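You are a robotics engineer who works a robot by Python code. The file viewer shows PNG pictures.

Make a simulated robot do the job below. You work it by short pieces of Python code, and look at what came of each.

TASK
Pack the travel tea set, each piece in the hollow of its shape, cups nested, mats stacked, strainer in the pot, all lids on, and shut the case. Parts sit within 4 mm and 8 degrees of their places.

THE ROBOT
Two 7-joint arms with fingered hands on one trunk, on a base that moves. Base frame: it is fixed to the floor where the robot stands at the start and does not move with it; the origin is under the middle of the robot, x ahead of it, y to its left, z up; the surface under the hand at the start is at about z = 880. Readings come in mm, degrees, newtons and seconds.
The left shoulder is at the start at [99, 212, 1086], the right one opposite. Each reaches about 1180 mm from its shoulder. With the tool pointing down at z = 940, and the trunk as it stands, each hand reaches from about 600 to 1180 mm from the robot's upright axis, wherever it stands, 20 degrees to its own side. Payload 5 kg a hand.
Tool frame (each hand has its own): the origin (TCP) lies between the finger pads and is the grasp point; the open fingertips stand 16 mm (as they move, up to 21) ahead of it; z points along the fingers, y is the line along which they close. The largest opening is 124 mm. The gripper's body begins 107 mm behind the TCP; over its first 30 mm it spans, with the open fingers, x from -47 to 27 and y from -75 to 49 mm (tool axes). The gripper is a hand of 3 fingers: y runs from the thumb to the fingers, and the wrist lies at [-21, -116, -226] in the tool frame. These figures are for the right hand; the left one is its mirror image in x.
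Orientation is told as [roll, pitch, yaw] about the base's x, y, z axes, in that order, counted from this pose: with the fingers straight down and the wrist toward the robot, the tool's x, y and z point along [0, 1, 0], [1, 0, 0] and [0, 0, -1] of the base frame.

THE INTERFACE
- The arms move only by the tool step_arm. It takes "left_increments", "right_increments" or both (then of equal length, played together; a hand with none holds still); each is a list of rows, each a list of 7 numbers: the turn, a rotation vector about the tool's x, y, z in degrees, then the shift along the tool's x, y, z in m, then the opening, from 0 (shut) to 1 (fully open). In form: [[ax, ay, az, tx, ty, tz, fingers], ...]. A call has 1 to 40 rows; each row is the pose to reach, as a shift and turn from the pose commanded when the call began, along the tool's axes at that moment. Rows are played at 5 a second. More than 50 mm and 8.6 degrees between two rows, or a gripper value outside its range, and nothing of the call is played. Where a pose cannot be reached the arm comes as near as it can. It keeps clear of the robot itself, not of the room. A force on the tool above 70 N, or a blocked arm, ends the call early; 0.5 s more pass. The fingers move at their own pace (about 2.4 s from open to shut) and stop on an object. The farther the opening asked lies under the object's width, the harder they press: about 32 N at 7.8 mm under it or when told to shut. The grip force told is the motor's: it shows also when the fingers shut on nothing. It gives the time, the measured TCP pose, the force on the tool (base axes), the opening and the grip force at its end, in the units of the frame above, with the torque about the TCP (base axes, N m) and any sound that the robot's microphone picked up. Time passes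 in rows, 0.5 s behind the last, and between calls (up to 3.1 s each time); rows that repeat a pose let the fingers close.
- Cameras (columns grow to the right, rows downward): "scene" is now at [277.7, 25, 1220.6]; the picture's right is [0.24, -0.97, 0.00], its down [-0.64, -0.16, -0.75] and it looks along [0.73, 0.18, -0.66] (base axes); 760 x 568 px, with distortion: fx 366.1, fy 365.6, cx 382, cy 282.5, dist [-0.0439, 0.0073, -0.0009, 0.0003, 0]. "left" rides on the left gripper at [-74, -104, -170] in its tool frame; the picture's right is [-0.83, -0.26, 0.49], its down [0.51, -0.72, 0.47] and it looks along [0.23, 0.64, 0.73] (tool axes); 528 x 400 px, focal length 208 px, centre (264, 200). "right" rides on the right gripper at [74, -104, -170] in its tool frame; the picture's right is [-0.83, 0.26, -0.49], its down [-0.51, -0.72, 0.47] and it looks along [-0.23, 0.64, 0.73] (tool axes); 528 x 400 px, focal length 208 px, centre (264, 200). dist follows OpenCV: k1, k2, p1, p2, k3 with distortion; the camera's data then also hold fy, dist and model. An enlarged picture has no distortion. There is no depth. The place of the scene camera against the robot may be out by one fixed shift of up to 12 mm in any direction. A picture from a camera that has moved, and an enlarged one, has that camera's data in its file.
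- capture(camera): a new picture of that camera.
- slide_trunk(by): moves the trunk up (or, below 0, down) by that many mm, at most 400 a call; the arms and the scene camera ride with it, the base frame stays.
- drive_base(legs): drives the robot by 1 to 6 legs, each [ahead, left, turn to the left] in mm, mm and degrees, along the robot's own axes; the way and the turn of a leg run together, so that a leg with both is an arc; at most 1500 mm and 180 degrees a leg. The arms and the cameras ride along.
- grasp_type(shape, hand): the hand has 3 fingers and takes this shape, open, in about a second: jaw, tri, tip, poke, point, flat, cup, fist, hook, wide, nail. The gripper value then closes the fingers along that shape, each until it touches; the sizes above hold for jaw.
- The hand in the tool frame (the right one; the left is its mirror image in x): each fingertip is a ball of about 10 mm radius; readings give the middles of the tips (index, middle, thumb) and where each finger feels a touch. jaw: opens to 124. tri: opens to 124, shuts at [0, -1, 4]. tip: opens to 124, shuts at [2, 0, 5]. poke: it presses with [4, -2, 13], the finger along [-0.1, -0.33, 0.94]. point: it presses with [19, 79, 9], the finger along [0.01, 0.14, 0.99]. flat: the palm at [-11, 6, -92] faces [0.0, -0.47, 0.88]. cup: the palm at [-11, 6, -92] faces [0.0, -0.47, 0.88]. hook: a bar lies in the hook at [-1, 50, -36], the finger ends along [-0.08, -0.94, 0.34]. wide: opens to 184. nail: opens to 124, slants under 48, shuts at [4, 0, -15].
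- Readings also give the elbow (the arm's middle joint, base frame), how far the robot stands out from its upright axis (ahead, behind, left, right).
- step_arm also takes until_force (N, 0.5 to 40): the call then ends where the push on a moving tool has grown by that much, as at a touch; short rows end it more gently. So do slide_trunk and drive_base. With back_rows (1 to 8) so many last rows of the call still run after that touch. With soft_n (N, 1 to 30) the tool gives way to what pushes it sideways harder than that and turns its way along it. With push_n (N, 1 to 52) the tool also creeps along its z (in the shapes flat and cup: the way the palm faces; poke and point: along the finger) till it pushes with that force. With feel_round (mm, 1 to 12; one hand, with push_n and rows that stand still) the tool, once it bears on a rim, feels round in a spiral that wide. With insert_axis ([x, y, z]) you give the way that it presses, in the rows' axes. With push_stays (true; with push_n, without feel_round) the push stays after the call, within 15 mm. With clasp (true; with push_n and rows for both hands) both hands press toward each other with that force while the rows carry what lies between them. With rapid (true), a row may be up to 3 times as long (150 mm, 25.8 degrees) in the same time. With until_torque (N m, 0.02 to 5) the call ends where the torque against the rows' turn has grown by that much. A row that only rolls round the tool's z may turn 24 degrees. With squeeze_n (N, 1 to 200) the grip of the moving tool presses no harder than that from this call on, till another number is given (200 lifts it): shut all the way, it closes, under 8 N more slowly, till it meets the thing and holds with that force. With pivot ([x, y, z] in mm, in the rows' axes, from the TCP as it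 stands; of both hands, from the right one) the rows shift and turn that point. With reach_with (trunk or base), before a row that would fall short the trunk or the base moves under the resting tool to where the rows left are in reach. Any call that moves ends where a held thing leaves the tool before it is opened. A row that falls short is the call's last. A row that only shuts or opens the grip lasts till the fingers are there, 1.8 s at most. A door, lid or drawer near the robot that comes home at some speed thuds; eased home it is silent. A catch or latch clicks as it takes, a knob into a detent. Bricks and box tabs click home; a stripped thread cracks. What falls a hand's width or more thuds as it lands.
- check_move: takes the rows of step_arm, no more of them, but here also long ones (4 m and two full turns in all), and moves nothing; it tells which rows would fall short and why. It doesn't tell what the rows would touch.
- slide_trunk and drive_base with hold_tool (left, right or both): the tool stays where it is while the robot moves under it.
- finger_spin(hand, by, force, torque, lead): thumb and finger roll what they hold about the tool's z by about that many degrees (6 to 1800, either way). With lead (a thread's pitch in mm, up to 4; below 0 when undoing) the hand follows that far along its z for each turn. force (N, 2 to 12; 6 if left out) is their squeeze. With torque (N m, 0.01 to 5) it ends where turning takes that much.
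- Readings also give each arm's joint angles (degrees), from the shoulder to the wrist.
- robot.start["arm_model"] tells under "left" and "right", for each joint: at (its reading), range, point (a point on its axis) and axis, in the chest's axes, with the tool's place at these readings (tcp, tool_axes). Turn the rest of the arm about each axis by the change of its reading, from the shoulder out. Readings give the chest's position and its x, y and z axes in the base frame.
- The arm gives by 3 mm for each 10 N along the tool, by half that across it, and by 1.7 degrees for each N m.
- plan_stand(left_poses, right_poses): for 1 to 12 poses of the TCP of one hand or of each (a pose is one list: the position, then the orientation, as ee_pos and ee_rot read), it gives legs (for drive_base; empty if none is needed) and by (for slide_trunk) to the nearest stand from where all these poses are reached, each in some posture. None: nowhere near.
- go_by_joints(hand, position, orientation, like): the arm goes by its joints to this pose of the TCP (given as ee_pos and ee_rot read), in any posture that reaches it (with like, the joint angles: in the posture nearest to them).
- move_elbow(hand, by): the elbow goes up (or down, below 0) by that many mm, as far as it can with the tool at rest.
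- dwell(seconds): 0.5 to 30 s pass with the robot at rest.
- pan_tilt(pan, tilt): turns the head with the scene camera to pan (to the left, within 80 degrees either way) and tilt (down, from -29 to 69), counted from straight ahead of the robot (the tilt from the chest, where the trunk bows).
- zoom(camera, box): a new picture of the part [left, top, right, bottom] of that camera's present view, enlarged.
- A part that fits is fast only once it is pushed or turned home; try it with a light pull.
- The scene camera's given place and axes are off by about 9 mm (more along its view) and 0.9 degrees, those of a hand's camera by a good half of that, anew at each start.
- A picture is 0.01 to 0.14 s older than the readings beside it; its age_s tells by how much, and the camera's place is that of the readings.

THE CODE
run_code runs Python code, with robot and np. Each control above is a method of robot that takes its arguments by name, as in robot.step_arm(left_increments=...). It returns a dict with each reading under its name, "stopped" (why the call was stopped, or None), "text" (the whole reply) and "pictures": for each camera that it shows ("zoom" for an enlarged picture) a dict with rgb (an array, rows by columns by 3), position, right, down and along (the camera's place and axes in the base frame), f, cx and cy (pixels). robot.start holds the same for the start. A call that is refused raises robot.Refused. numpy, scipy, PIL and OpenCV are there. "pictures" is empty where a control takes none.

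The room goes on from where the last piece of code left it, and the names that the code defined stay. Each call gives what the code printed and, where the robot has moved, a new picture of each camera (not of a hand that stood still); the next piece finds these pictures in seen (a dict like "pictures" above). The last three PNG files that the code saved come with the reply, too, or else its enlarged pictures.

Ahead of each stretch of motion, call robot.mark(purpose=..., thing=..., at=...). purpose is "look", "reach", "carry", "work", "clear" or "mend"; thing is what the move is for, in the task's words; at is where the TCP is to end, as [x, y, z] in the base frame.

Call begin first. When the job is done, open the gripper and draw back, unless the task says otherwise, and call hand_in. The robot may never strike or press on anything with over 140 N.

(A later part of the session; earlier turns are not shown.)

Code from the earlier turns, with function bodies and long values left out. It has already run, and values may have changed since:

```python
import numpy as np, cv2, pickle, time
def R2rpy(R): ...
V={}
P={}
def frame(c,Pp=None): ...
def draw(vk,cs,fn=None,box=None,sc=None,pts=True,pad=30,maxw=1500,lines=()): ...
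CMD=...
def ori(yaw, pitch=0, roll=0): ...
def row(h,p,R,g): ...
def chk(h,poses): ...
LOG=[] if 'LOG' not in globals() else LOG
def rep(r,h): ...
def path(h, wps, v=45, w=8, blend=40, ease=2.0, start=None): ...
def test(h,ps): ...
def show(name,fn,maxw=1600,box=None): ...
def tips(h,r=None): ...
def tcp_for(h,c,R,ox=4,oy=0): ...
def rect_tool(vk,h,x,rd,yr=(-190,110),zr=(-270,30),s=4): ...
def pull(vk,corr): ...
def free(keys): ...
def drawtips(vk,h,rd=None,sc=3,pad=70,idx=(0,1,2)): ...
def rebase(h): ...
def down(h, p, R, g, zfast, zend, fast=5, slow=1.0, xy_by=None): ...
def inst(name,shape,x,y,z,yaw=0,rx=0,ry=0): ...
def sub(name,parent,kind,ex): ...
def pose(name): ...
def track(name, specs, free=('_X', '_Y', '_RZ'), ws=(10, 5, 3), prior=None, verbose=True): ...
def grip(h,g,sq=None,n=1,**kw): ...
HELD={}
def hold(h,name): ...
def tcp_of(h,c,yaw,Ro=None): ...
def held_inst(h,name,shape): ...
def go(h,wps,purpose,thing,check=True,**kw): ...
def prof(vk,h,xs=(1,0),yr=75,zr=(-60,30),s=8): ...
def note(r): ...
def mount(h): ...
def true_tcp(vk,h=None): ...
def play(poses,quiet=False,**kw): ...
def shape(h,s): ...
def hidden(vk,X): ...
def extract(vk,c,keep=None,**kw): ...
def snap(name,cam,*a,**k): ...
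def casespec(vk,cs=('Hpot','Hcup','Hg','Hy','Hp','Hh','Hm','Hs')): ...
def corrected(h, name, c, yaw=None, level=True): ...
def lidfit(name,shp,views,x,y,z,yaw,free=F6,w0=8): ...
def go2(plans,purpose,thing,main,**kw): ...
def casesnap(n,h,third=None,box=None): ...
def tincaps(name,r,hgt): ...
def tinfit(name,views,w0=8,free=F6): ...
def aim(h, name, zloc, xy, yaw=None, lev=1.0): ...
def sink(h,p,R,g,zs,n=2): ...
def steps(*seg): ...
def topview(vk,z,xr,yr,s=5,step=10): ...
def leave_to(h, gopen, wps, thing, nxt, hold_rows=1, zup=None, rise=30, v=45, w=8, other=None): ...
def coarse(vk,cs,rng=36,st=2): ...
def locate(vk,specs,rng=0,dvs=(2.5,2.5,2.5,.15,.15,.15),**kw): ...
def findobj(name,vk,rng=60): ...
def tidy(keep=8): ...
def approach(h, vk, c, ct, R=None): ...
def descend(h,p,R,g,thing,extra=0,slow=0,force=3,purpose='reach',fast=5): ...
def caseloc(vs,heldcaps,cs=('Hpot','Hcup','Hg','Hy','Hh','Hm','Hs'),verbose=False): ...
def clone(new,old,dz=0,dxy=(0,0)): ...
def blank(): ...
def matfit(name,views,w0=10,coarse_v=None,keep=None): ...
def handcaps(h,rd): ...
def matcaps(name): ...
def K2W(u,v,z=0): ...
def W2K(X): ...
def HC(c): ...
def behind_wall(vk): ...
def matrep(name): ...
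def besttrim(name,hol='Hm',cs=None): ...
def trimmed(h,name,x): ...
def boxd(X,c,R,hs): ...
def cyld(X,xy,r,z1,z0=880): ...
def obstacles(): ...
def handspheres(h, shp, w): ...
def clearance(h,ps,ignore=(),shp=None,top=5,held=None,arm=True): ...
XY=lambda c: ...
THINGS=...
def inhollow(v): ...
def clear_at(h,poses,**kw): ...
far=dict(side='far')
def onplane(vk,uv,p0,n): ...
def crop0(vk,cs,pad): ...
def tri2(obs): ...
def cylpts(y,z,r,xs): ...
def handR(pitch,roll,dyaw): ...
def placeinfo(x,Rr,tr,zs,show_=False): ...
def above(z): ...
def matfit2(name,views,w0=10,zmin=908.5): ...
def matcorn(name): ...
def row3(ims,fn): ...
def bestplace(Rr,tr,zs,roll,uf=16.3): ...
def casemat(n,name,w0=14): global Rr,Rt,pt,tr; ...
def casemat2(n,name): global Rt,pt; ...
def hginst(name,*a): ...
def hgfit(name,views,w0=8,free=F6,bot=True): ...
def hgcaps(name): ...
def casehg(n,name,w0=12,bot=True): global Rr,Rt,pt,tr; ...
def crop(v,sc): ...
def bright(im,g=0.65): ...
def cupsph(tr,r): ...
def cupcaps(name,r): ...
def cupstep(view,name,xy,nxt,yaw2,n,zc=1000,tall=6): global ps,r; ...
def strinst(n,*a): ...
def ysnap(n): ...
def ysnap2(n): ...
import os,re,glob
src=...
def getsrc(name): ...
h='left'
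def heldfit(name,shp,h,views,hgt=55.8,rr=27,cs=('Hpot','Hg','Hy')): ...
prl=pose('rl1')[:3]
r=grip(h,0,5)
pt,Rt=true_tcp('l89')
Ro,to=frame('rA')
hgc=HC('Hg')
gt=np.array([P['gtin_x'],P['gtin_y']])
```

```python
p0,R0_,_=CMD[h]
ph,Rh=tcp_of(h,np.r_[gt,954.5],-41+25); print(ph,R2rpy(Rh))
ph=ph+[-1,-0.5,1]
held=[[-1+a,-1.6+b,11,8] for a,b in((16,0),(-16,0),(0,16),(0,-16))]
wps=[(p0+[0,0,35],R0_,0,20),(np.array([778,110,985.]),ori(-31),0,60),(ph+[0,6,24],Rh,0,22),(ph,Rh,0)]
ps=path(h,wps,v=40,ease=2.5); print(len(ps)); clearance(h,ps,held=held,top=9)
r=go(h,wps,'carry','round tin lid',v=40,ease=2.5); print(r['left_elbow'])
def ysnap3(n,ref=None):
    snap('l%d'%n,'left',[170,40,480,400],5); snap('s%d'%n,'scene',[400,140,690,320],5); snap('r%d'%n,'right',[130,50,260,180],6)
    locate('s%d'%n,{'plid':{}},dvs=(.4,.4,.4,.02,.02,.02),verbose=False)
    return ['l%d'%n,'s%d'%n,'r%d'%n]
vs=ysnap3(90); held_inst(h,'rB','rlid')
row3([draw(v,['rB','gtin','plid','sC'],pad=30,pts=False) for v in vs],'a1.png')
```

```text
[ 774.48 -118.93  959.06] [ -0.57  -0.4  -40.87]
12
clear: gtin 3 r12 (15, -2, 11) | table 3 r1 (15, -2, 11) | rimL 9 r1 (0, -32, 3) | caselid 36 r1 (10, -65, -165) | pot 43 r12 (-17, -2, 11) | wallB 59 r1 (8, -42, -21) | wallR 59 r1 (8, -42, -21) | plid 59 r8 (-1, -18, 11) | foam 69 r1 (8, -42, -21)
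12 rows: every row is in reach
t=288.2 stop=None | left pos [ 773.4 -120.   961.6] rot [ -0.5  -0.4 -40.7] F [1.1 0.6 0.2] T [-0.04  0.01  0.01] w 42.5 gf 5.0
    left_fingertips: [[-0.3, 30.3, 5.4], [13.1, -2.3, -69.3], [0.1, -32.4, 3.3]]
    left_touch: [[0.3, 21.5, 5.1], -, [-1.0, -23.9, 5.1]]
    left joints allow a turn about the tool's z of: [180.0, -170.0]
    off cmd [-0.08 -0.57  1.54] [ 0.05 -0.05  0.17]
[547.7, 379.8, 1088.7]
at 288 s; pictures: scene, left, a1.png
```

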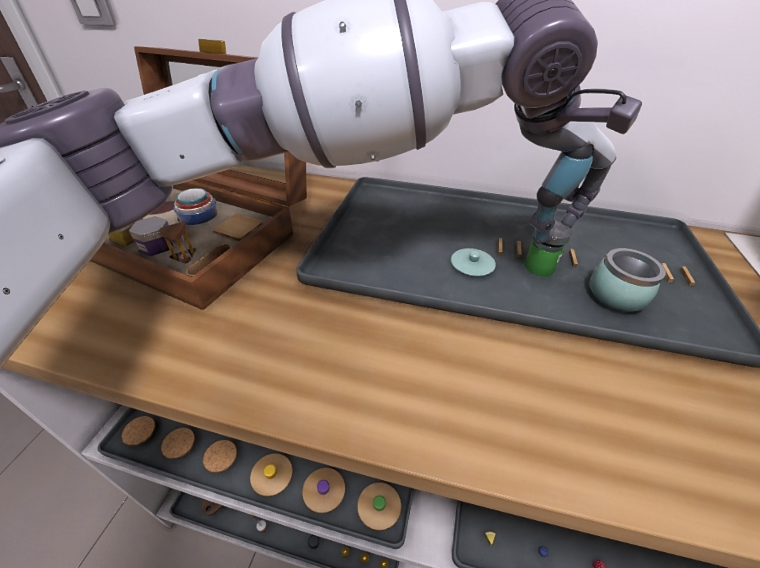

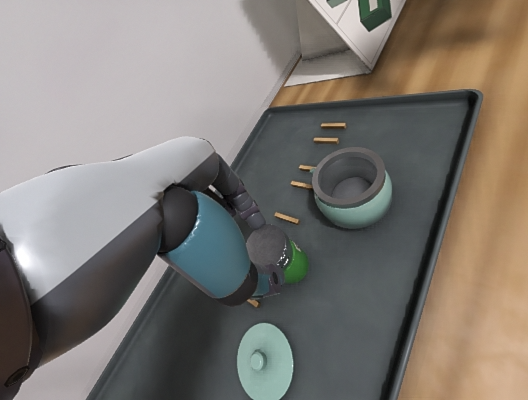

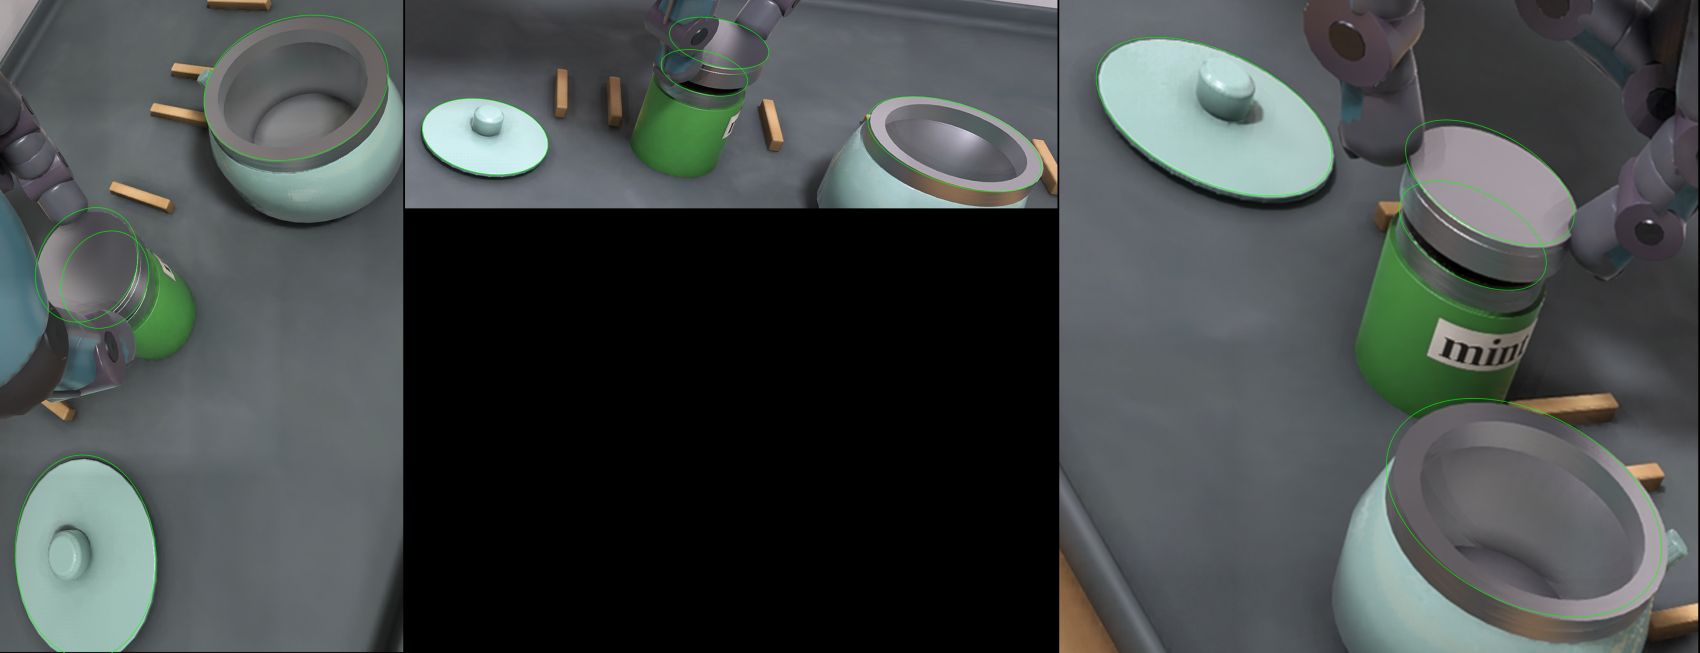

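```python
locate('l90',{'plid':{},'sC':far},rng=20,dvs=(2.5,2.5,2.5,.1,.1,.1),verbose=False)
locate('r90',{'plid':{},'sC':far},rng=12,dvs=(2,2,2,.2,.2,.2),verbose=False)
print([V[v]['dv'] for v in vs])
lidfit('rB','rlid',vs,*pose('rB')[:3],0,w0=10)
inst('gA','gtin',*gt,P['tin_z']); sub('gAs','gA','circ',[0,0,-8.0,23.0]); sub('gAb','gA','circ',[0,0,886.15-P['tin_z'],23.0])
row3([draw(v,['rB','rBb','gA','gAs','gAb'],pad=30,pts=False) for v in vs],'a1.png')
```

```text
Python died in this piece (out of memory, or a crash in a library). The names are as they were before it; the robot is as its last call left it.
at 288 s; pictures: none, as the robot has not moved
```

```python
import resource,gc
print(resource.getrusage(resource.RUSAGE_SELF).ru_maxrss/1e6,len(V), sum(a.nbytes for v in V.values() for a in v.values() if isinstance(a,np.ndarray))/1e9)
print(os.popen('free -m; cat /sys/fs/cgroup/memory.max /sys/fs/cgroup/memory.current').read())
print({k:(a.shape,a.dtype) if isinstance(a,np.ndarray) else type(a) for k,a in V['l90'].items()})
print(list(V)[:10],len(LOG))
```

```text
7.727904 216 4.102033221
               total        used        free      shared  buff/cache   available
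Mem:            8013        7932         147          11         144          81
Swap:              0           0           0

{'position': ((3,), dtype('float64')), 'right': ((3,), dtype('float64')), 'down': ((3,), dtype('float64')), 'along': ((3,), dtype('float64')), 'rgb': ((1801, 1551, 3), dtype('uint8')), 'f': <class 'float'>, 'cx': <class 'float'>, 'cy': <class 'float'>, 'cam': <class 'str'>, 'rd': <class 'dict'>, 'caps': <class 'list'>}
['s0', 'l0', 'r0', 'r1', 's1', 'l1', 'r2', 's2', 'r3', 's3'] 125
at 288 s; pictures: 2255_zoom.png
```

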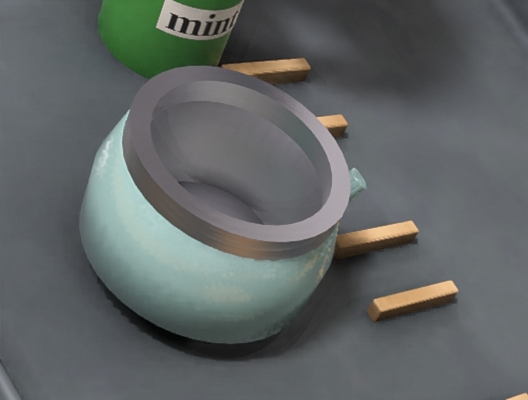

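```python
keepv={'s0'}|{k for k in V if re.search(r'(8[7-9]|90)',k)}
for k,v in V.items():
    if k not in keepv:
        for kk in list(v):
            if isinstance(v[kk],np.ndarray) and v[kk].nbytes>1e5: del v[kk]
gc.collect()
def size(o,d=0):
    if isinstance(o,np.ndarray): return o.nbytes
    if d>4: return 0
    if isinstance(o,dict): return sum(size(a,d+1) for a in o.values())
    if isinstance(o,(list,tuple)): return sum(size(a,d+1) for a in o)
    if hasattr(o,'size') and hasattr(o,'mode'): return o.size[0]*o.size[1]*4
    return 0
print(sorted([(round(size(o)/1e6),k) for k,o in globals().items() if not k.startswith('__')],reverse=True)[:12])
import ctypes; ctypes.CDLL('libc.so.6').malloc_trim(0)
print(os.popen('free -m; ps -eo pid,ppid,rss,cmd --sort=-rss | head -8').read())
```

```text
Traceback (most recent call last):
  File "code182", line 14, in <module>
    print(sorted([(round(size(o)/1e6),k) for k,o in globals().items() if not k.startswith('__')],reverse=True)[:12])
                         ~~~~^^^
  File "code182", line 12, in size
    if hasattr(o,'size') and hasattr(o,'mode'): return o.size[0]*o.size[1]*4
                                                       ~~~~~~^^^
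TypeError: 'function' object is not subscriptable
at 288 s; pictures: none, as the robot has not moved
```

```python
def size(o,d=0):
    if isinstance(o,np.ndarray): return o.nbytes
    if d>4: return 0
    if isinstance(o,dict): return sum(size(a,d+1) for a in list(o.values()))
    if isinstance(o,(list,tuple)): return sum(size(a,d+1) for a in o)
    return 0
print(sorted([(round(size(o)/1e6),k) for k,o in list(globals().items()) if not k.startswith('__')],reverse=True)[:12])
import ctypes; gc.collect(); ctypes.CDLL('libc.so.6').malloc_trim(0)
print(os.popen('free -m; ps -eo pid,ppid,rss,cmd --sort=-rss | head -8').read())
```

```text
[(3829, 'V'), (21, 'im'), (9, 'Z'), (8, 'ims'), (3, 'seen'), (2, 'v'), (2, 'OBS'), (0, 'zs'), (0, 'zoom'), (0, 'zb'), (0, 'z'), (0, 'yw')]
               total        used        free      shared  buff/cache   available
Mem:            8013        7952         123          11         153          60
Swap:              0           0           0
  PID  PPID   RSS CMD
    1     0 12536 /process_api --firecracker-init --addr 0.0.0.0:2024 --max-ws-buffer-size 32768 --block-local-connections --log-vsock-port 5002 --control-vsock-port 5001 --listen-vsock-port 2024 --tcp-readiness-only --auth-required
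at 288 s; pictures: none, as the robot has not moved
```

```python
from collections import Counter
c=Counter()
for k,v in V.items():
    for kk,a in v.items(): c[(kk,type(a).__name__)]+=size(a)/1e6
print(c.most_common(6))
for k,v in V.items():
    for kk in list(v):
        if size(v[kk])>1e5 and (k not in keepv or kk!='rgb'): del v[kk]
gc.collect(); ctypes.CDLL('libc.so.6').malloc_trim(0)
print(size(V)/1e6); print(os.popen('free -m').read())
print([l for l in src.split('\n') if "'lab'" in l or "'sm'" in l or "'_g" in l or 'cache' in l][:10])
```

```text
[(('gr', 'tuple'), 3495.5233439999984), (('sm', 'ndarray'), 258.704436), (('rgb', 'ndarray'), 74.890734), (('caps', 'list'), 0.20280000000000006), (('dv', 'ndarray'), 0.008784000000000009), (('position', 'ndarray'), 0.005183999999999995)]
75.123342
               total        used        free      shared  buff/cache   available
Mem:            8013        4207        3867          11         154        3805
Swap:              0           0           0

["    if 'sm' not in p: p['sm']=np.sqrt(cv2.GaussianBlur(p['rgb'],(0,0),0.8).astype(np.float32)+4)*16", "    return p['sm']", "    pickle.dump(dict(P=P,CV=CV,FR=FR,OBS=OBS,CAL=CAL,V={k:{a:b for a,b in v.items() if a not in('sm','rgb')} for k,v in V.items()}),open('state.pkl','wb'))", "    s='t=%.1f stop=%s | %s pos %s rot %s F %s T %s w %.1f gf %.1f'%(r['time'],r['stopped'],h,np.array(r[h+'_ee_pos']),np.array(r[h+'_ee_rot']),np.array(r[h+'_ft_force']),np.array(r[h+'_wrist_torque']),r[h+'_gripper_width'],r[h+'_grasp_force'])", "    ks=[k for k in V if 'sm' in V[k]]", "    for k in ks[:-keep]: V[k].pop('sm',None); V[k].pop('gr',None)", "    shp=shp or ST['r'][h+'_shape']; O=obstacles(); best={}; q=None; prev=(CMD[h][0],CMD[h][1]); w0=ST['r'][h+'_gripper_width']; w=w0"]
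at 288 s; pictures: none, as the robot has not moved
```

```python
def trim(keep=9):
    for k in list(V)[:-keep]:
        for kk in ('sm','gr'): V[k].pop(kk,None)
    gc.collect()
vs=['l90','s90','r90']
locate('l90',{'plid':{},'sC':far},rng=20,dvs=(2.5,2.5,2.5,.1,.1,.1),verbose=False)
locate('r90',{'plid':{},'sC':far},rng=12,dvs=(2,2,2,.2,.2,.2),verbose=False)
print([V[v]['dv'] for v in vs])
held_inst(h,'rB','rlid')
lidfit('rB','rlid',vs,*pose('rB')[:3],0,w0=10)
inst('gA','gtin',*gt,P['tin_z']); sub('gAs','gA','circ',[0,0,-8.0,23.0]); sub('gAb','gA','circ',[0,0,886.15-P['tin_z'],23.0])
row3([draw(v,['rB','rBb','gA','gAs','gAb'],pad=30,pts=False) for v in vs],'a1.png')
```

```text
[array([ 0.58, -1.51,  0.47, -0.01, -0.05,  0.17]), array([-0.03, -0.02, -0.  , -0.  , -0.  ,  0.  ]), array([-2.62, -2.1 , -0.01, -0.16,  0.09,  0.16])]
rB [ 771.49 -119.62  956.38   -1.09   -0.53    0.  ] sd {'_X': 0.06, '_Y': 0.04, '_Z': 0.06, '_RX': 0.19, '_RY': 0.14} ('l90', 'rB') 51 med -0.20 mad 0.42 | ('s90', 'rB') 47 med 0.07 mad 0.47 | ('r90', 'rB') 78 med -0.02 mad 0.16 | ('l90', 'rBb') 23 med 0.16 mad 0.42 | ('s90', 'rBb') 27 med -0.27 mad 0.29 | ('r90', 'rBb') 42 med 0.13 mad 0.46 |
at 288 s; pictures: a1.png
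```

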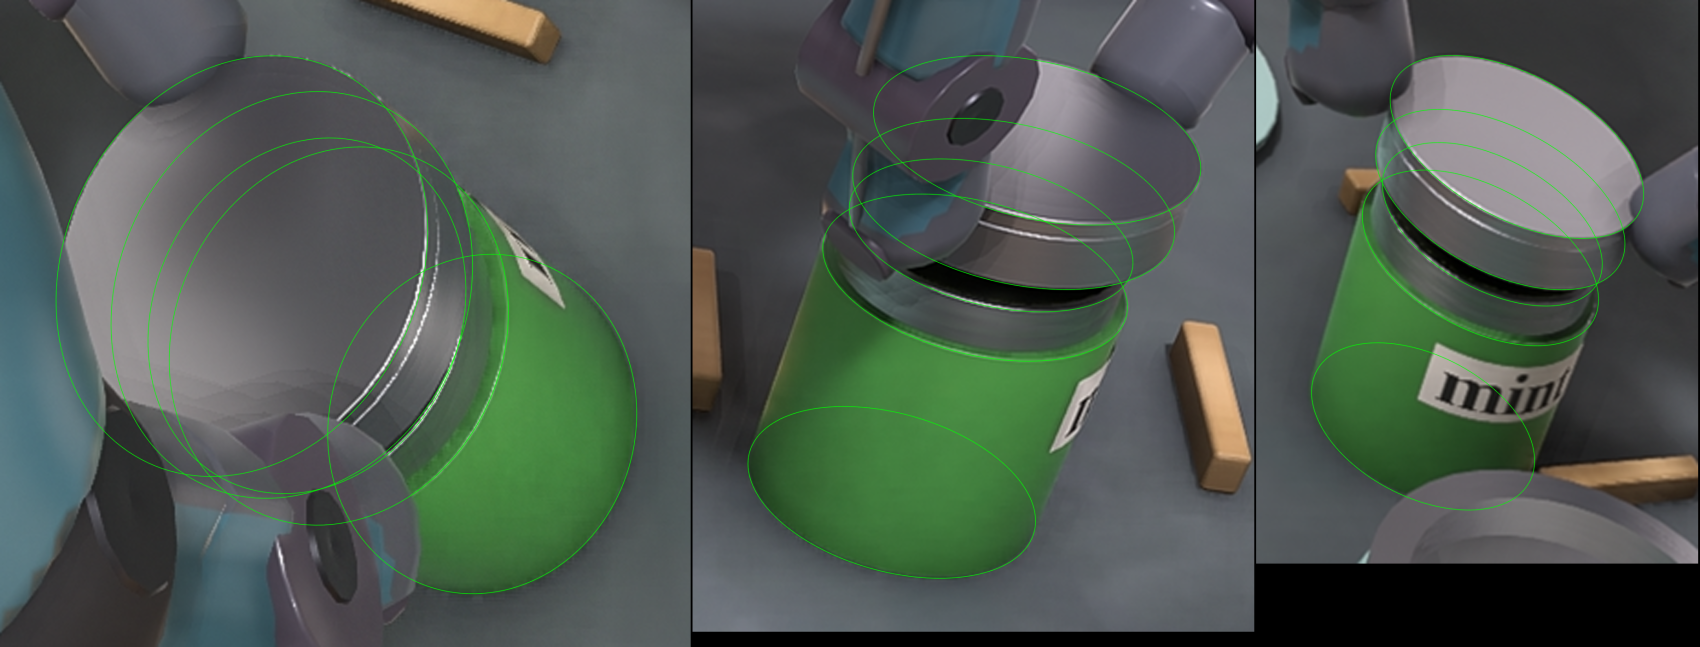

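```python
track('gA',{(v,'gAb'):dict(side='near',thr=1.5) for v in vs[:2]},free=('_X','_Y'),ws=(3,2))
gxy=(pose('gA')[:2]+gt)/2; print(gxy)
p,R,zb=aim(h,'rB',-11.7,gxy,None,lev=.7); print(p,R2rpy(R),zb)
d0=zb-937.8
zs=steps((1.5,1.5),(d0-2.5,1.5),(d0+2,.9),(d0+10,1))
robot.mark(purpose='carry',thing='round tin lid',at=[float(p[0]),float(p[1]),float(p[2]-d0-7)])
r=play({h:sink(h,p,R,0,zs)},until_force=3)
print('went',p[2]-CMD[h][0][2],'lid bottom about',zb-(p[2]-CMD[h][0][2]))
```

```text
gA [ 772.59 -118.53  937.87    0.      0.      0.  ] sd {'_X': 0.05, '_Y': 0.06} ('l90', 'gAb') 38 med -0.05 mad 0.11 | ('s90', 'gAb') 42 med 0.07 mad 0.33 | 
[ 772.56 -118.63]
[ 774.54 -118.43  960.05] [ -0.24   0.38 -40.88] 944.6837702790527
t=292.3 stop=stopped in row 16 (left hand): the force on the tool changed by as much as was asked; the commanded pose now lies on the row's line, as far along as the tool got | left pos [ 775.3 -116.7  944.6] rot [  0.1   0.3 -40.7] F [1.  0.4 1.4] T [ 0.   -0.05  0.03] w 43.4 gf 4.7
    left_fingertips: [[-0.3, 30.3, 5.4], [13.1, -2.3, -69.3], [-1.0, -33.4, 3.2]]
    left_touch: [[-0.4, 22.3, 4.8], -, [-0.2, -24.1, 3.8]]
    left joints allow a turn about the tool's z of: [180.0, -170.0]
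    stopped in row 16 (left hand): the force on the tool changed by as much as was asked; the commanded pose now lies on the row's line, as far along as the tool got
    off cmd [0.76 1.73 0.  ] [ 0.2  -0.28  0.18]
went 15.450545178162429 lid bottom about 929.2332251008903
at 292 s; pictures: scene, left
```

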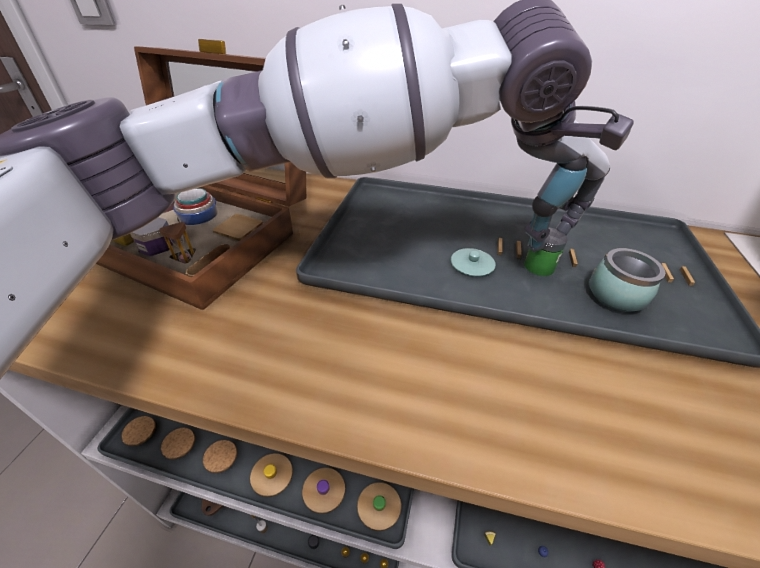

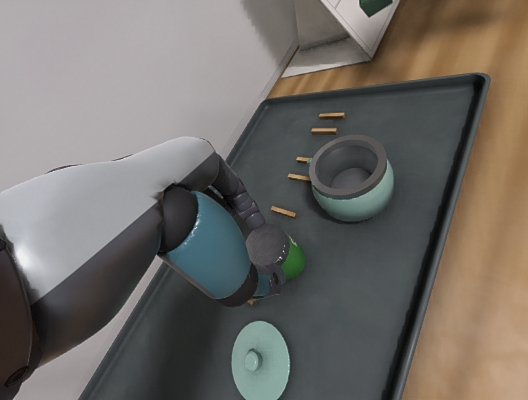

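```python
def ysnap4(n):
    trim(6); vs=ysnap3(n)
    locate(vs[0],{'plid':{},'sC':far},rng=20,dvs=(2.5,2.5,2.5,.1,.1,.1),verbose=False)
    locate(vs[2],{'plid':{},'sC':far},rng=12,dvs=(2,2,2,.2,.2,.2),verbose=False); return vs
vs=ysnap4(91)
lidfit('rC','rlid',vs,*gxy,942.5,0,w0=8)
track('gA',{(v,'gAb'):dict(side='near',thr=1.5) for v in vs[:2]},free=('_X','_Y'),ws=(5,3,2))
pt,Rt=true_tcp('l91'); print(pt,Rt.T@(pose('rC')[:3]-pt),r['left_elbow'])
row3([draw(v,['rC','rCb','gAb'],pad=30,pts=False) for v in vs],'a1.png')
```

```text
rC [ 773.01 -117.93  943.36    0.43    0.58    0.  ] sd {'_X': 0.06, '_Y': 0.05, '_Z': 0.07, '_RX': 0.21, '_RY': 0.15} ('l91', 'rC') 53 med -0.48 mad 0.64 | ('s91', 'rC') 47 med 0.45 mad 0.48 | ('r91', 'rC') 84 med -0.12 mad 0.26 | ('l91', 'rCb') 25 med -0.42 mad 0.63 | ('s91', 'rCb') 25 med -0.12 mad 0.24 | ('r91', 'rCb') 41 med -0.08 mad 0.18 | 
gA [ 773.53 -118.45  937.87    0.      0.      0.  ] sd {'_X': 0.05, '_Y': 0.06} ('l91', 'gAb') 36 med -0.04 mad 0.11 | ('s91', 'gAb') 42 med 0.12 mad 0.31 | 
[ 775.63 -118.26  945.19] [-1.46 -2.2   1.83] [549.6, 378.2, 1081.2]
at 292 s; pictures: a1.png
```

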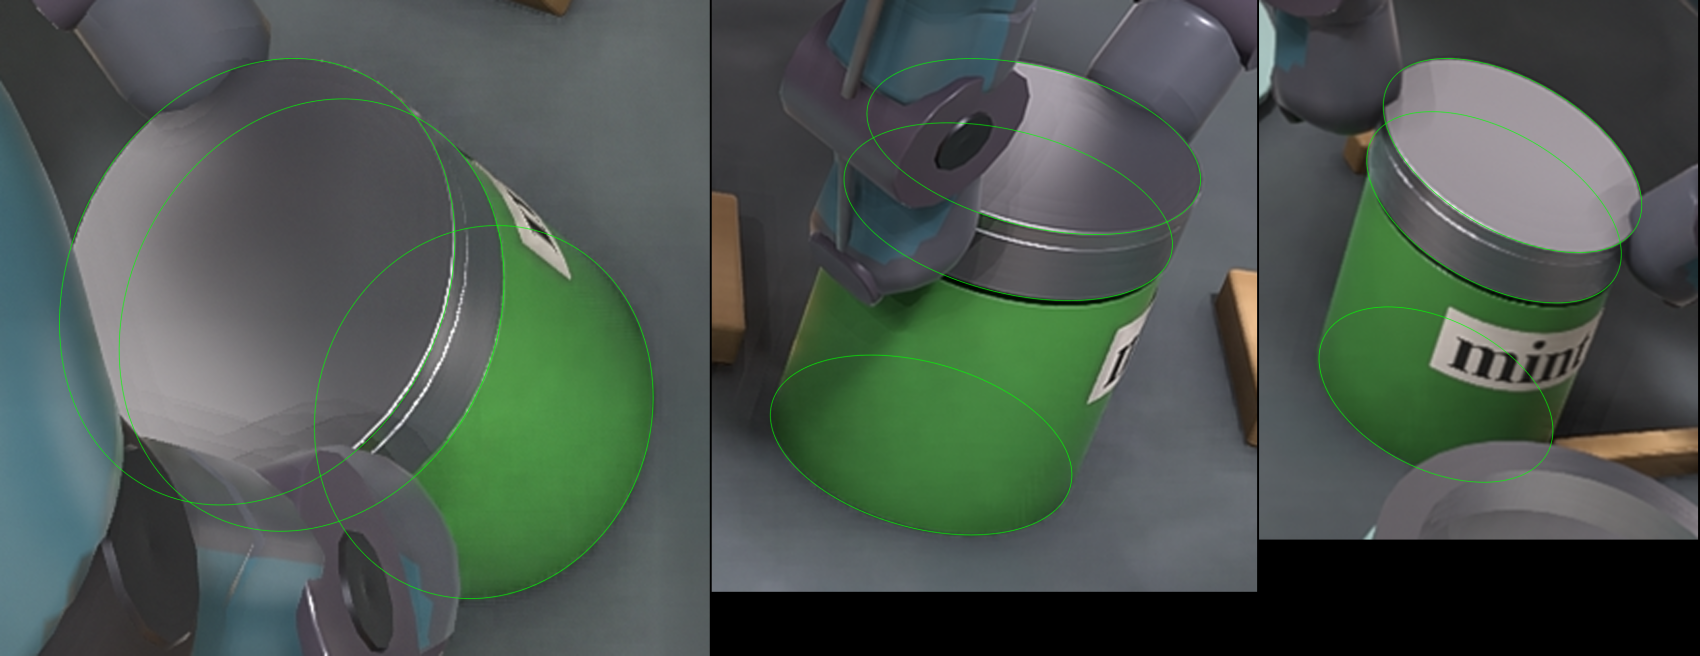

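```python
p0,R0_,_=CMD[h]
robot.mark(purpose='work',thing='round tin lid',at=[float(p0[0]),float(p0[1]),float(p0[2]-2)])
r=play({h:[(p0-[0,0,dz],R0_,0) for dz in (0,0.5,1.2,2.2,3.4,4.8,6.2,7.5)]},squeeze_n=22)
vs=ysnap4(92)
lidfit('rD','rlid',vs,*pose('rC')[:2],942.2,0,w0=8)
pt,Rt=true_tcp('l92'); print(pt,Rt.T@(pose('rD')[:3]-pt),r['left_elbow'])
row3([draw(v,['rD','rDb'],pad=70,pts=False) for v in vs],'a1.png')
```

```text
t=294.1 stop=None | left pos [ 776.3 -117.9  944.7] rot [  0.    0.1 -40.6] F [0.7 0.6 9.9] T [-0.01 -0.02  0.02] w 41.1 gf 22.6
    left_fingertips: [[-0.6, 27.9, 5.0], [12.6, -1.9, -70.1], [0.4, -31.4, 2.8]]
    left_touch: [[-1.6, 22.3, 3.3], -, [-1.1, -23.1, 3.7]]
    left joints allow a turn about the tool's z of: [180.0, -170.0]
    off cmd [1.76 0.53 7.6 ] [-0.   -0.37  0.28]
rD [ 773.04 -117.88  943.03   -0.05    0.09    0.  ] sd {'_X': 0.06, '_Y': 0.04, '_Z': 0.07, '_RX': 0.21, '_RY': 0.14} ('l92', 'rD') 47 med -0.28 mad 0.47 | ('s92', 'rD') 45 med 0.30 mad 0.36 | ('r92', 'rD') 76 med -0.02 mad 0.26 | ('l92', 'rDb') 24 med -0.35 mad 0.54 | ('s92', 'rDb') 25 med -0.39 mad 0.56 | ('r92', 'rDb') 40 med -0.17 mad 0.33 | 
[ 775.58 -118.42  943.49] [-1.25 -2.29  0.44] [545.4, 377.7, 1075.5]
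at 294 s; pictures: scene, a1.png
```

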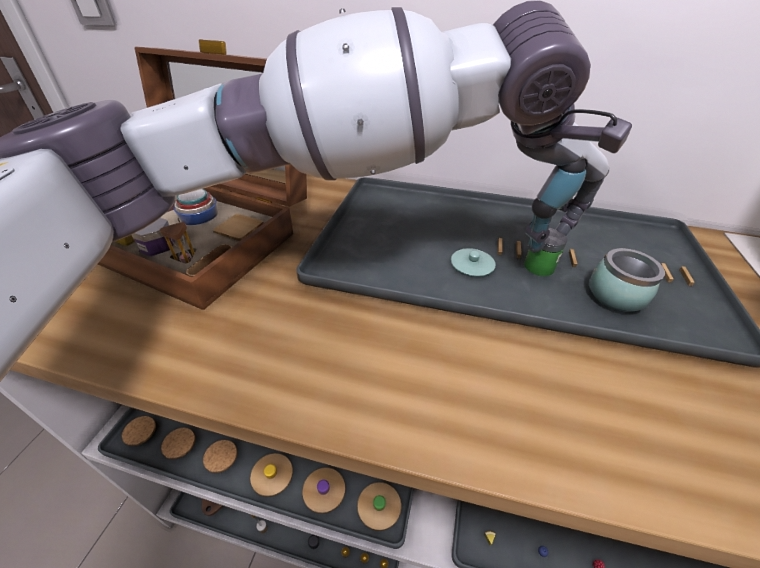

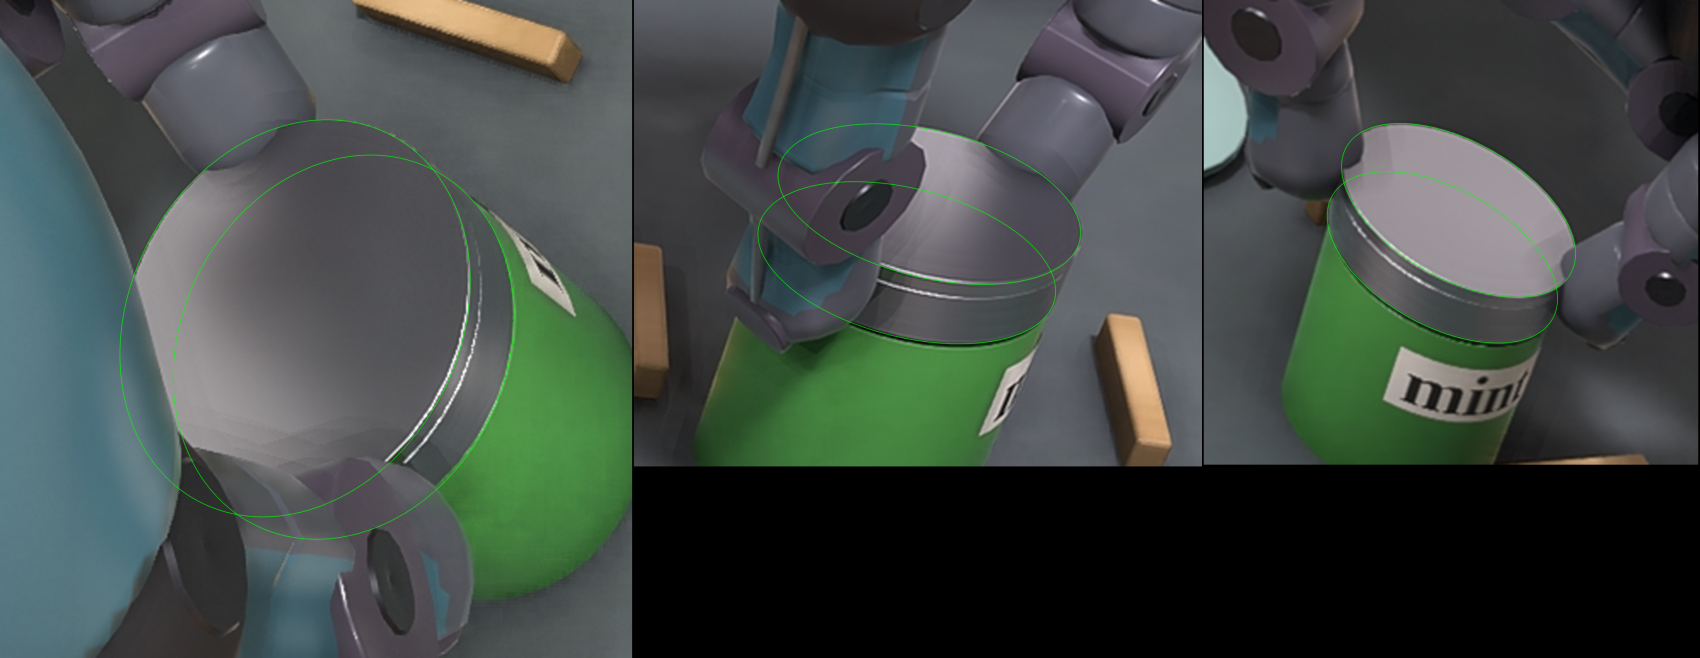

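```python
p1=CMD[h][0]
r=play({h:[(p1-[0,0,dz],R0_,0) for dz in (0.8,1.8,2.8,3.8,4.8,5.6)]},squeeze_n=30)
vs=ysnap4(93)
lidfit('rD','rlid',vs,*pose('rC')[:2],942.2,0,w0=8)
pt,Rt=true_tcp('l93'); print(pt,Rt.T@(pose('rD')[:3]-pt),r['left_elbow'])
row3([draw(v,['rD','rDb'],pad=70,pts=False) for v in vs],'a1.png')
```

```text
t=295.6 stop=None | left pos [ 773.9 -118.5  942.3] rot [  0.1  -0.2 -40.7] F [-1.2  0.2 16.3] T [-0.05  0.   -0.02] w 39.4 gf 30.1
    left_fingertips: [[-1.8, 27.3, 4.9], [12.8, -1.2, -72.0], [0.6, -31.2, 2.7]]
    left_touch: [[-1.4, 21.8, 4.8], -, [-1.1, -23.9, 3.0]]
    left joints allow a turn about the tool's z of: [180.0, -170.0]
    heard: snap
    off cmd [-0.64 -0.07 10.8 ] [-0.12 -0.66  0.18]
rD [ 773.19 -118.7   942.03   -0.09    0.07    0.  ] sd {'_X': 0.06, '_Y': 0.05, '_Z': 0.07, '_RX': 0.2, '_RY': 0.16} ('l93', 'rD') 46 med -0.66 mad 0.84 | ('s93', 'rD') 42 med 0.13 mad 0.36 | ('r93', 'rD') 77 med -0.01 mad 0.31 | ('l93', 'rDb') 25 med -0.17 mad 0.19 | ('s93', 'rDb') 25 med 0.03 mad 0.18 | ('r93', 'rDb') 39 med -0.09 mad 0.16 | 
[ 775.66 -118.81  940.87] [-1.52 -1.95 -1.18] [548.8, 381.7, 1076.3]
at 296 s; pictures: scene, a1.png
```

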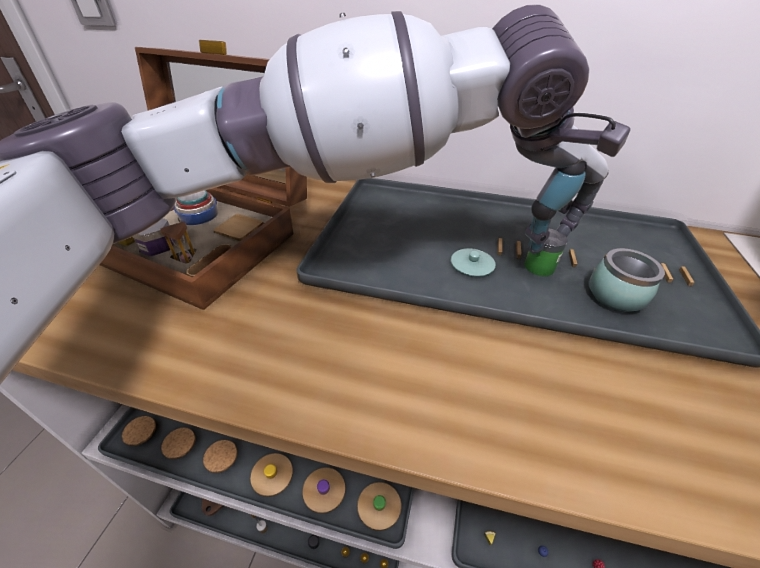

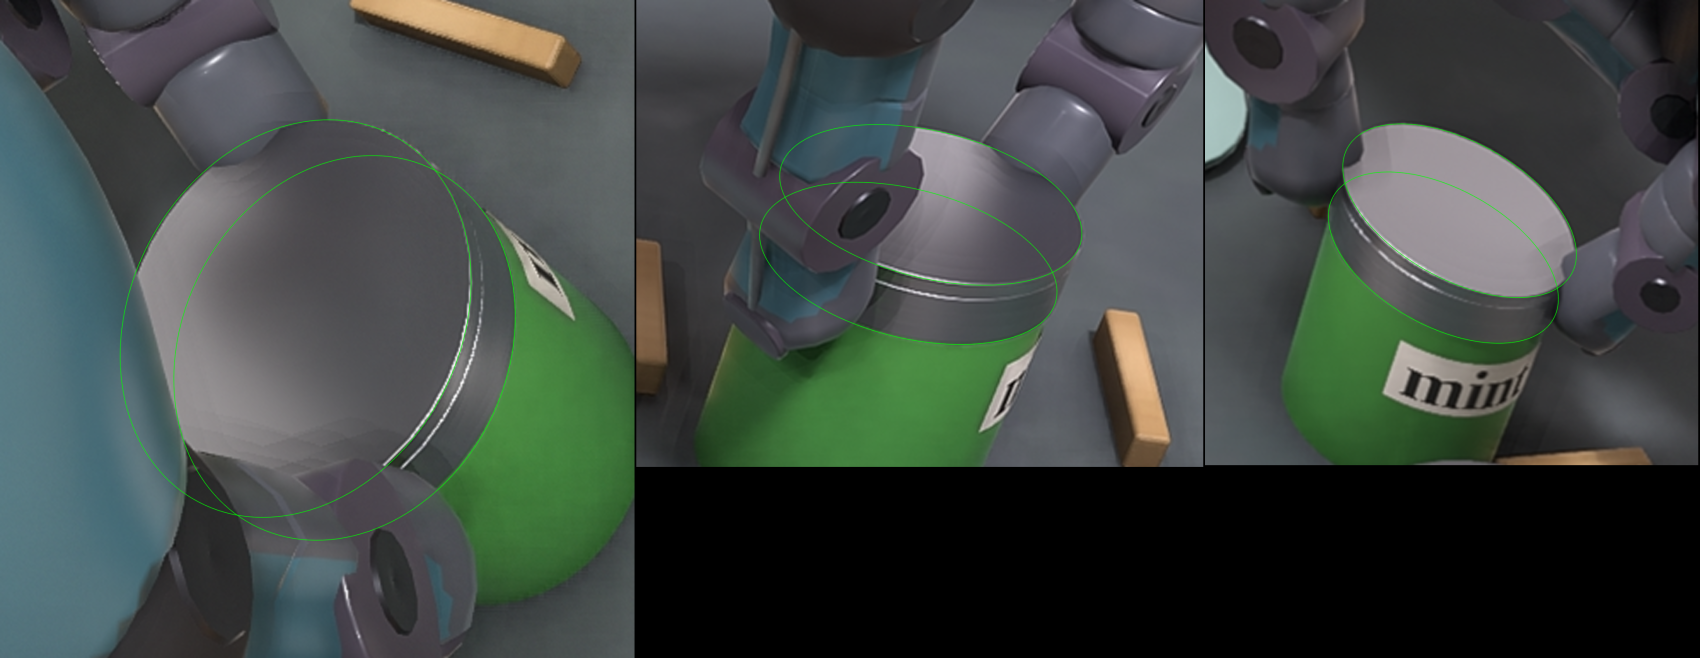

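```python
Ro,to=frame('rD'); HELD[h]=(Rt.T@Ro,Rt.T@(to-pt)); THINGS.pop('gtin')
p1,R0_,_=CMD[h]
robot.mark(purpose='carry',thing='green tea tin',at=[float(p1[0]),float(p1[1]),float(p1[2]+17)])
r=play({h:[(p1+[0,0,dz],R0_,0) for dz in (3,7,11,14,17)]},squeeze_n=20)
vs=ysnap4(94)
held_inst(h,'rE','rlid'); lidfit('rE','rlid',vs,*pose('rE')[:3],0,w0=8); sub('rEt','rE','circ',[0,0,-55.8,23.0])
pt,Rt=true_tcp('l94'); print(pt,Rt.T@(pose('rE')[:3]-pt))
row3([draw(v,['rE','rEb','rEt'],pad=40,pts=False) for v in vs],'a1.png')
```

```text
t=297.0 stop=None | left pos [ 775.6 -118.4  948.9] rot [  0.    0.2 -40.7] F [ 0.3  0.5 -0.7] T [-0.02 -0.02  0.02] w 39.8 gf 19.6
    left_fingertips: [[-2.1, 29.7, 4.8], [12.8, -1.2, -72.0], [-2.1, -30.5, 3.0]]
    left_touch: [[-1.3, 23.5, 5.0], -, [-1.9, -25.1, 3.1]]
    left joints allow a turn about the tool's z of: [180.0, -170.0]
    off cmd [1.06 0.03 0.4 ] [ 0.06 -0.29  0.18]
rE [ 773.23 -119.19  947.7     0.36    1.39    0.  ] sd {'_X': 0.06, '_Y': 0.05, '_Z': 0.07, '_RX': 0.2, '_RY': 0.16} ('l94', 'rE') 48 med -0.66 mad 0.93 | ('s94', 'rE') 43 med 0.14 mad 0.46 | ('r94', 'rE') 77 med 0.01 mad 0.23 | ('l94', 'rEb') 24 med -0.12 mad 0.15 | ('s94', 'rEb') 24 med 0.01 mad 0.20 | ('r94', 'rEb') 39 med 0.02 mad 0.20 | 
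[ 775.73 -118.58  947.83] [-2.09 -1.5   0.13]
at 297 s; pictures: scene, left, a1.png
```

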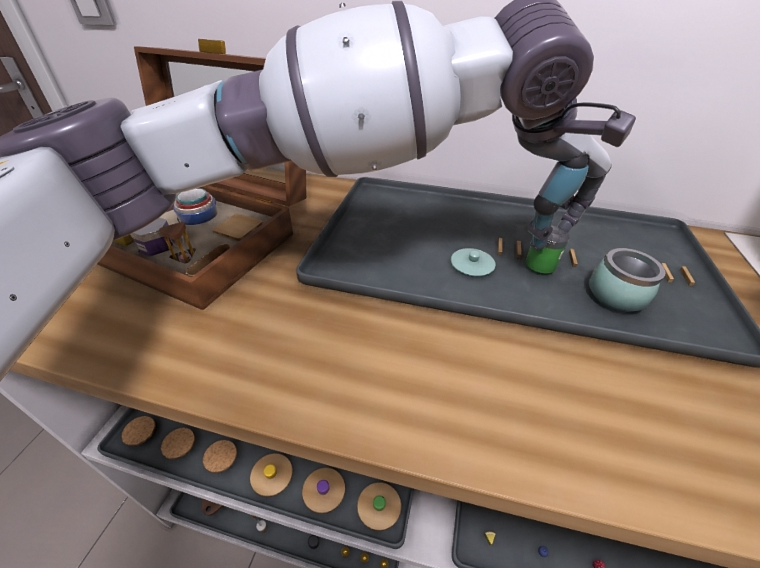

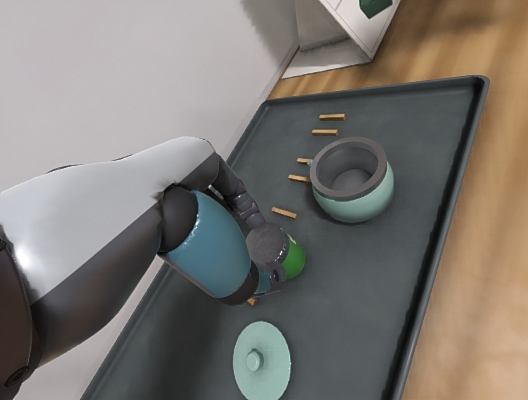

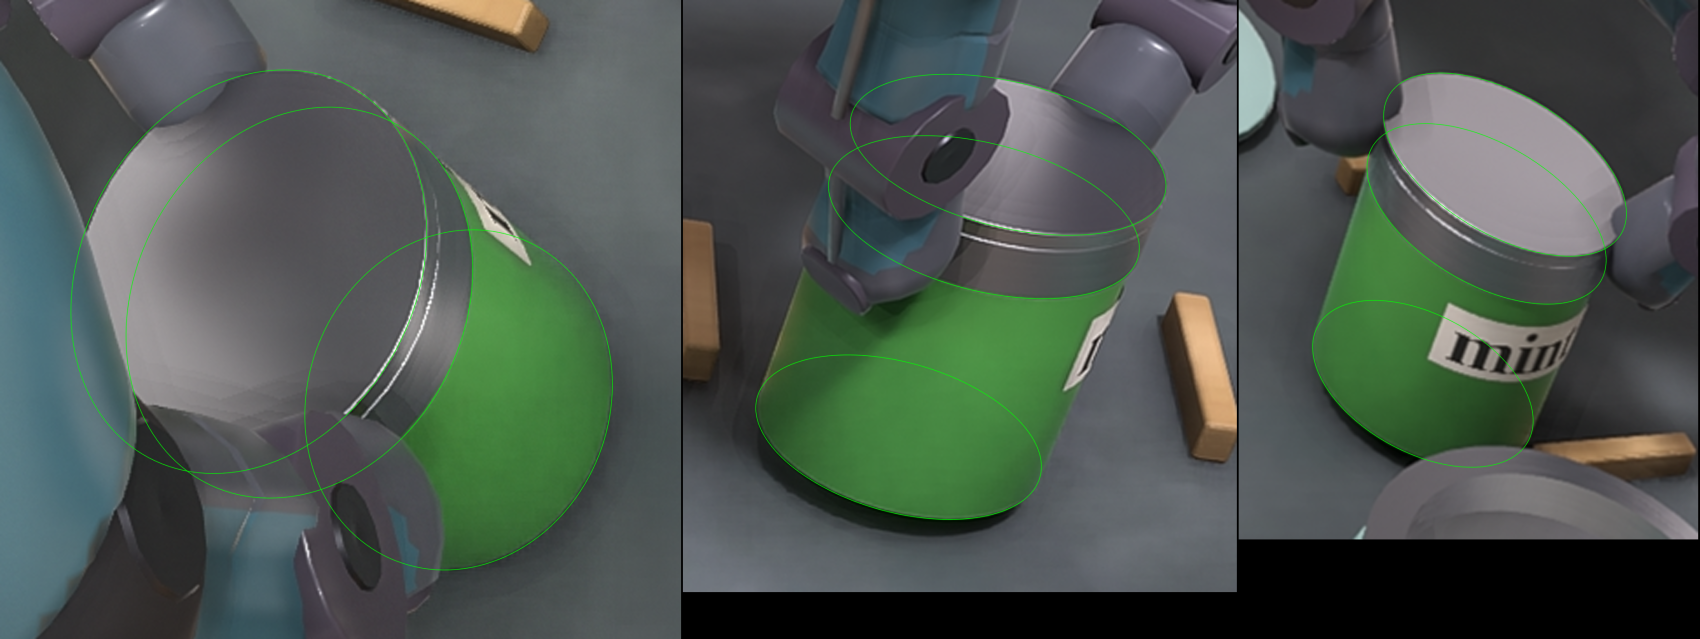

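```python
Ro,to=frame('rE'); HELD[h]=(Rt.T@Ro,Rt.T@(to-pt))
ph,Rh=tcp_of(h,np.r_[hgc[:2],915+55.8],0); print(ph,R2rpy(Rh)); ph=ph+[-0.5,-1,2]
p0,R0_,_=CMD[h]
held=[[-2+a,-1.5+b,z,14] for a,b in((9.5,0),(-9.5,0),(0,9.5),(0,-9.5)) for z in (14,28,42)]
wps=[(p0+[0,0,45],R0_,0,30),(np.array([650,230,1040.]),ori(-35),0,120),(np.r_[ph[:2]+[-2,0],1040],Rh,0,35),(ph,Rh,0)]
ps=path(h,wps,v=42,ease=2.5); print(len(ps)); c=clearance(h,ps,held=held,top=9)
```

```text
[669.64 582.51 970.99] [  0.75  -1.08 -40.67]
22
clear: foam 9 r22 (-2, -11, 42) | table 13 r1 (-2, 8, 42) | wallL 14 r22 (8, -2, 42) | ytin 17 r21 (-12, -2, 42) | wallF 26 r22 (-2, -11, 42) | hg 27 r15 (-2, -11, 42) | ptin 39 r17 (-2, -11, 42) | plid 43 r4 (8, -2, 42) | pot 44 r1 (-12, -2, 42)
at 297 s; pictures: none, as the robot has not moved
```

```python
r=go(h,wps,'carry','green tea tin',v=42,ease=2.5); print(r['left_elbow'])
trim(3); casesnap(95,h); vs=['l95','s95']
heldfit('rF','rlid',h,vs,rr=24,cs=('Hpot','Hg'))
sub('rFt','rF','circ',[0,0,-55.8,23.0])
row3([draw(v,['rF','rFt','Hg','Hpot'],pad=60,pts=False) for v in vs],'a1.png')
```

```text
22 rows: every row is in reach
t=302.0 stop=None | left pos [671.5 582.6 973.1] rot [  0.9  -1.  -40.4] F [0.6 0.3 0.4] T [0.01 0.01 0.01] w 39.8 gf 19.9
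    left_fingertips: [[-2.1, 29.7, 4.8], [12.8, -1.2, -72.0], [0.0, -31.0, 2.8]]
    left_touch: [[-0.4, 22.9, 4.9], -, [-0.6, -23.7, 2.8]]
    left joints allow a turn about the tool's z of: [140.0, -120.0]
    off cmd [2.36 1.09 0.11] [ 0.17 -0.04  0.27]
[162.4, 686.2, 1092.0]
l95 [-0.49 -0.56 -0.16  0.    0.04 -0.08] 480 mad 0.11
s95 [-0.09  0.25  0.35  0.04 -0.   -0.01] 694 mad 0.18
at 302 s; pictures: scene, left, a1.png
```

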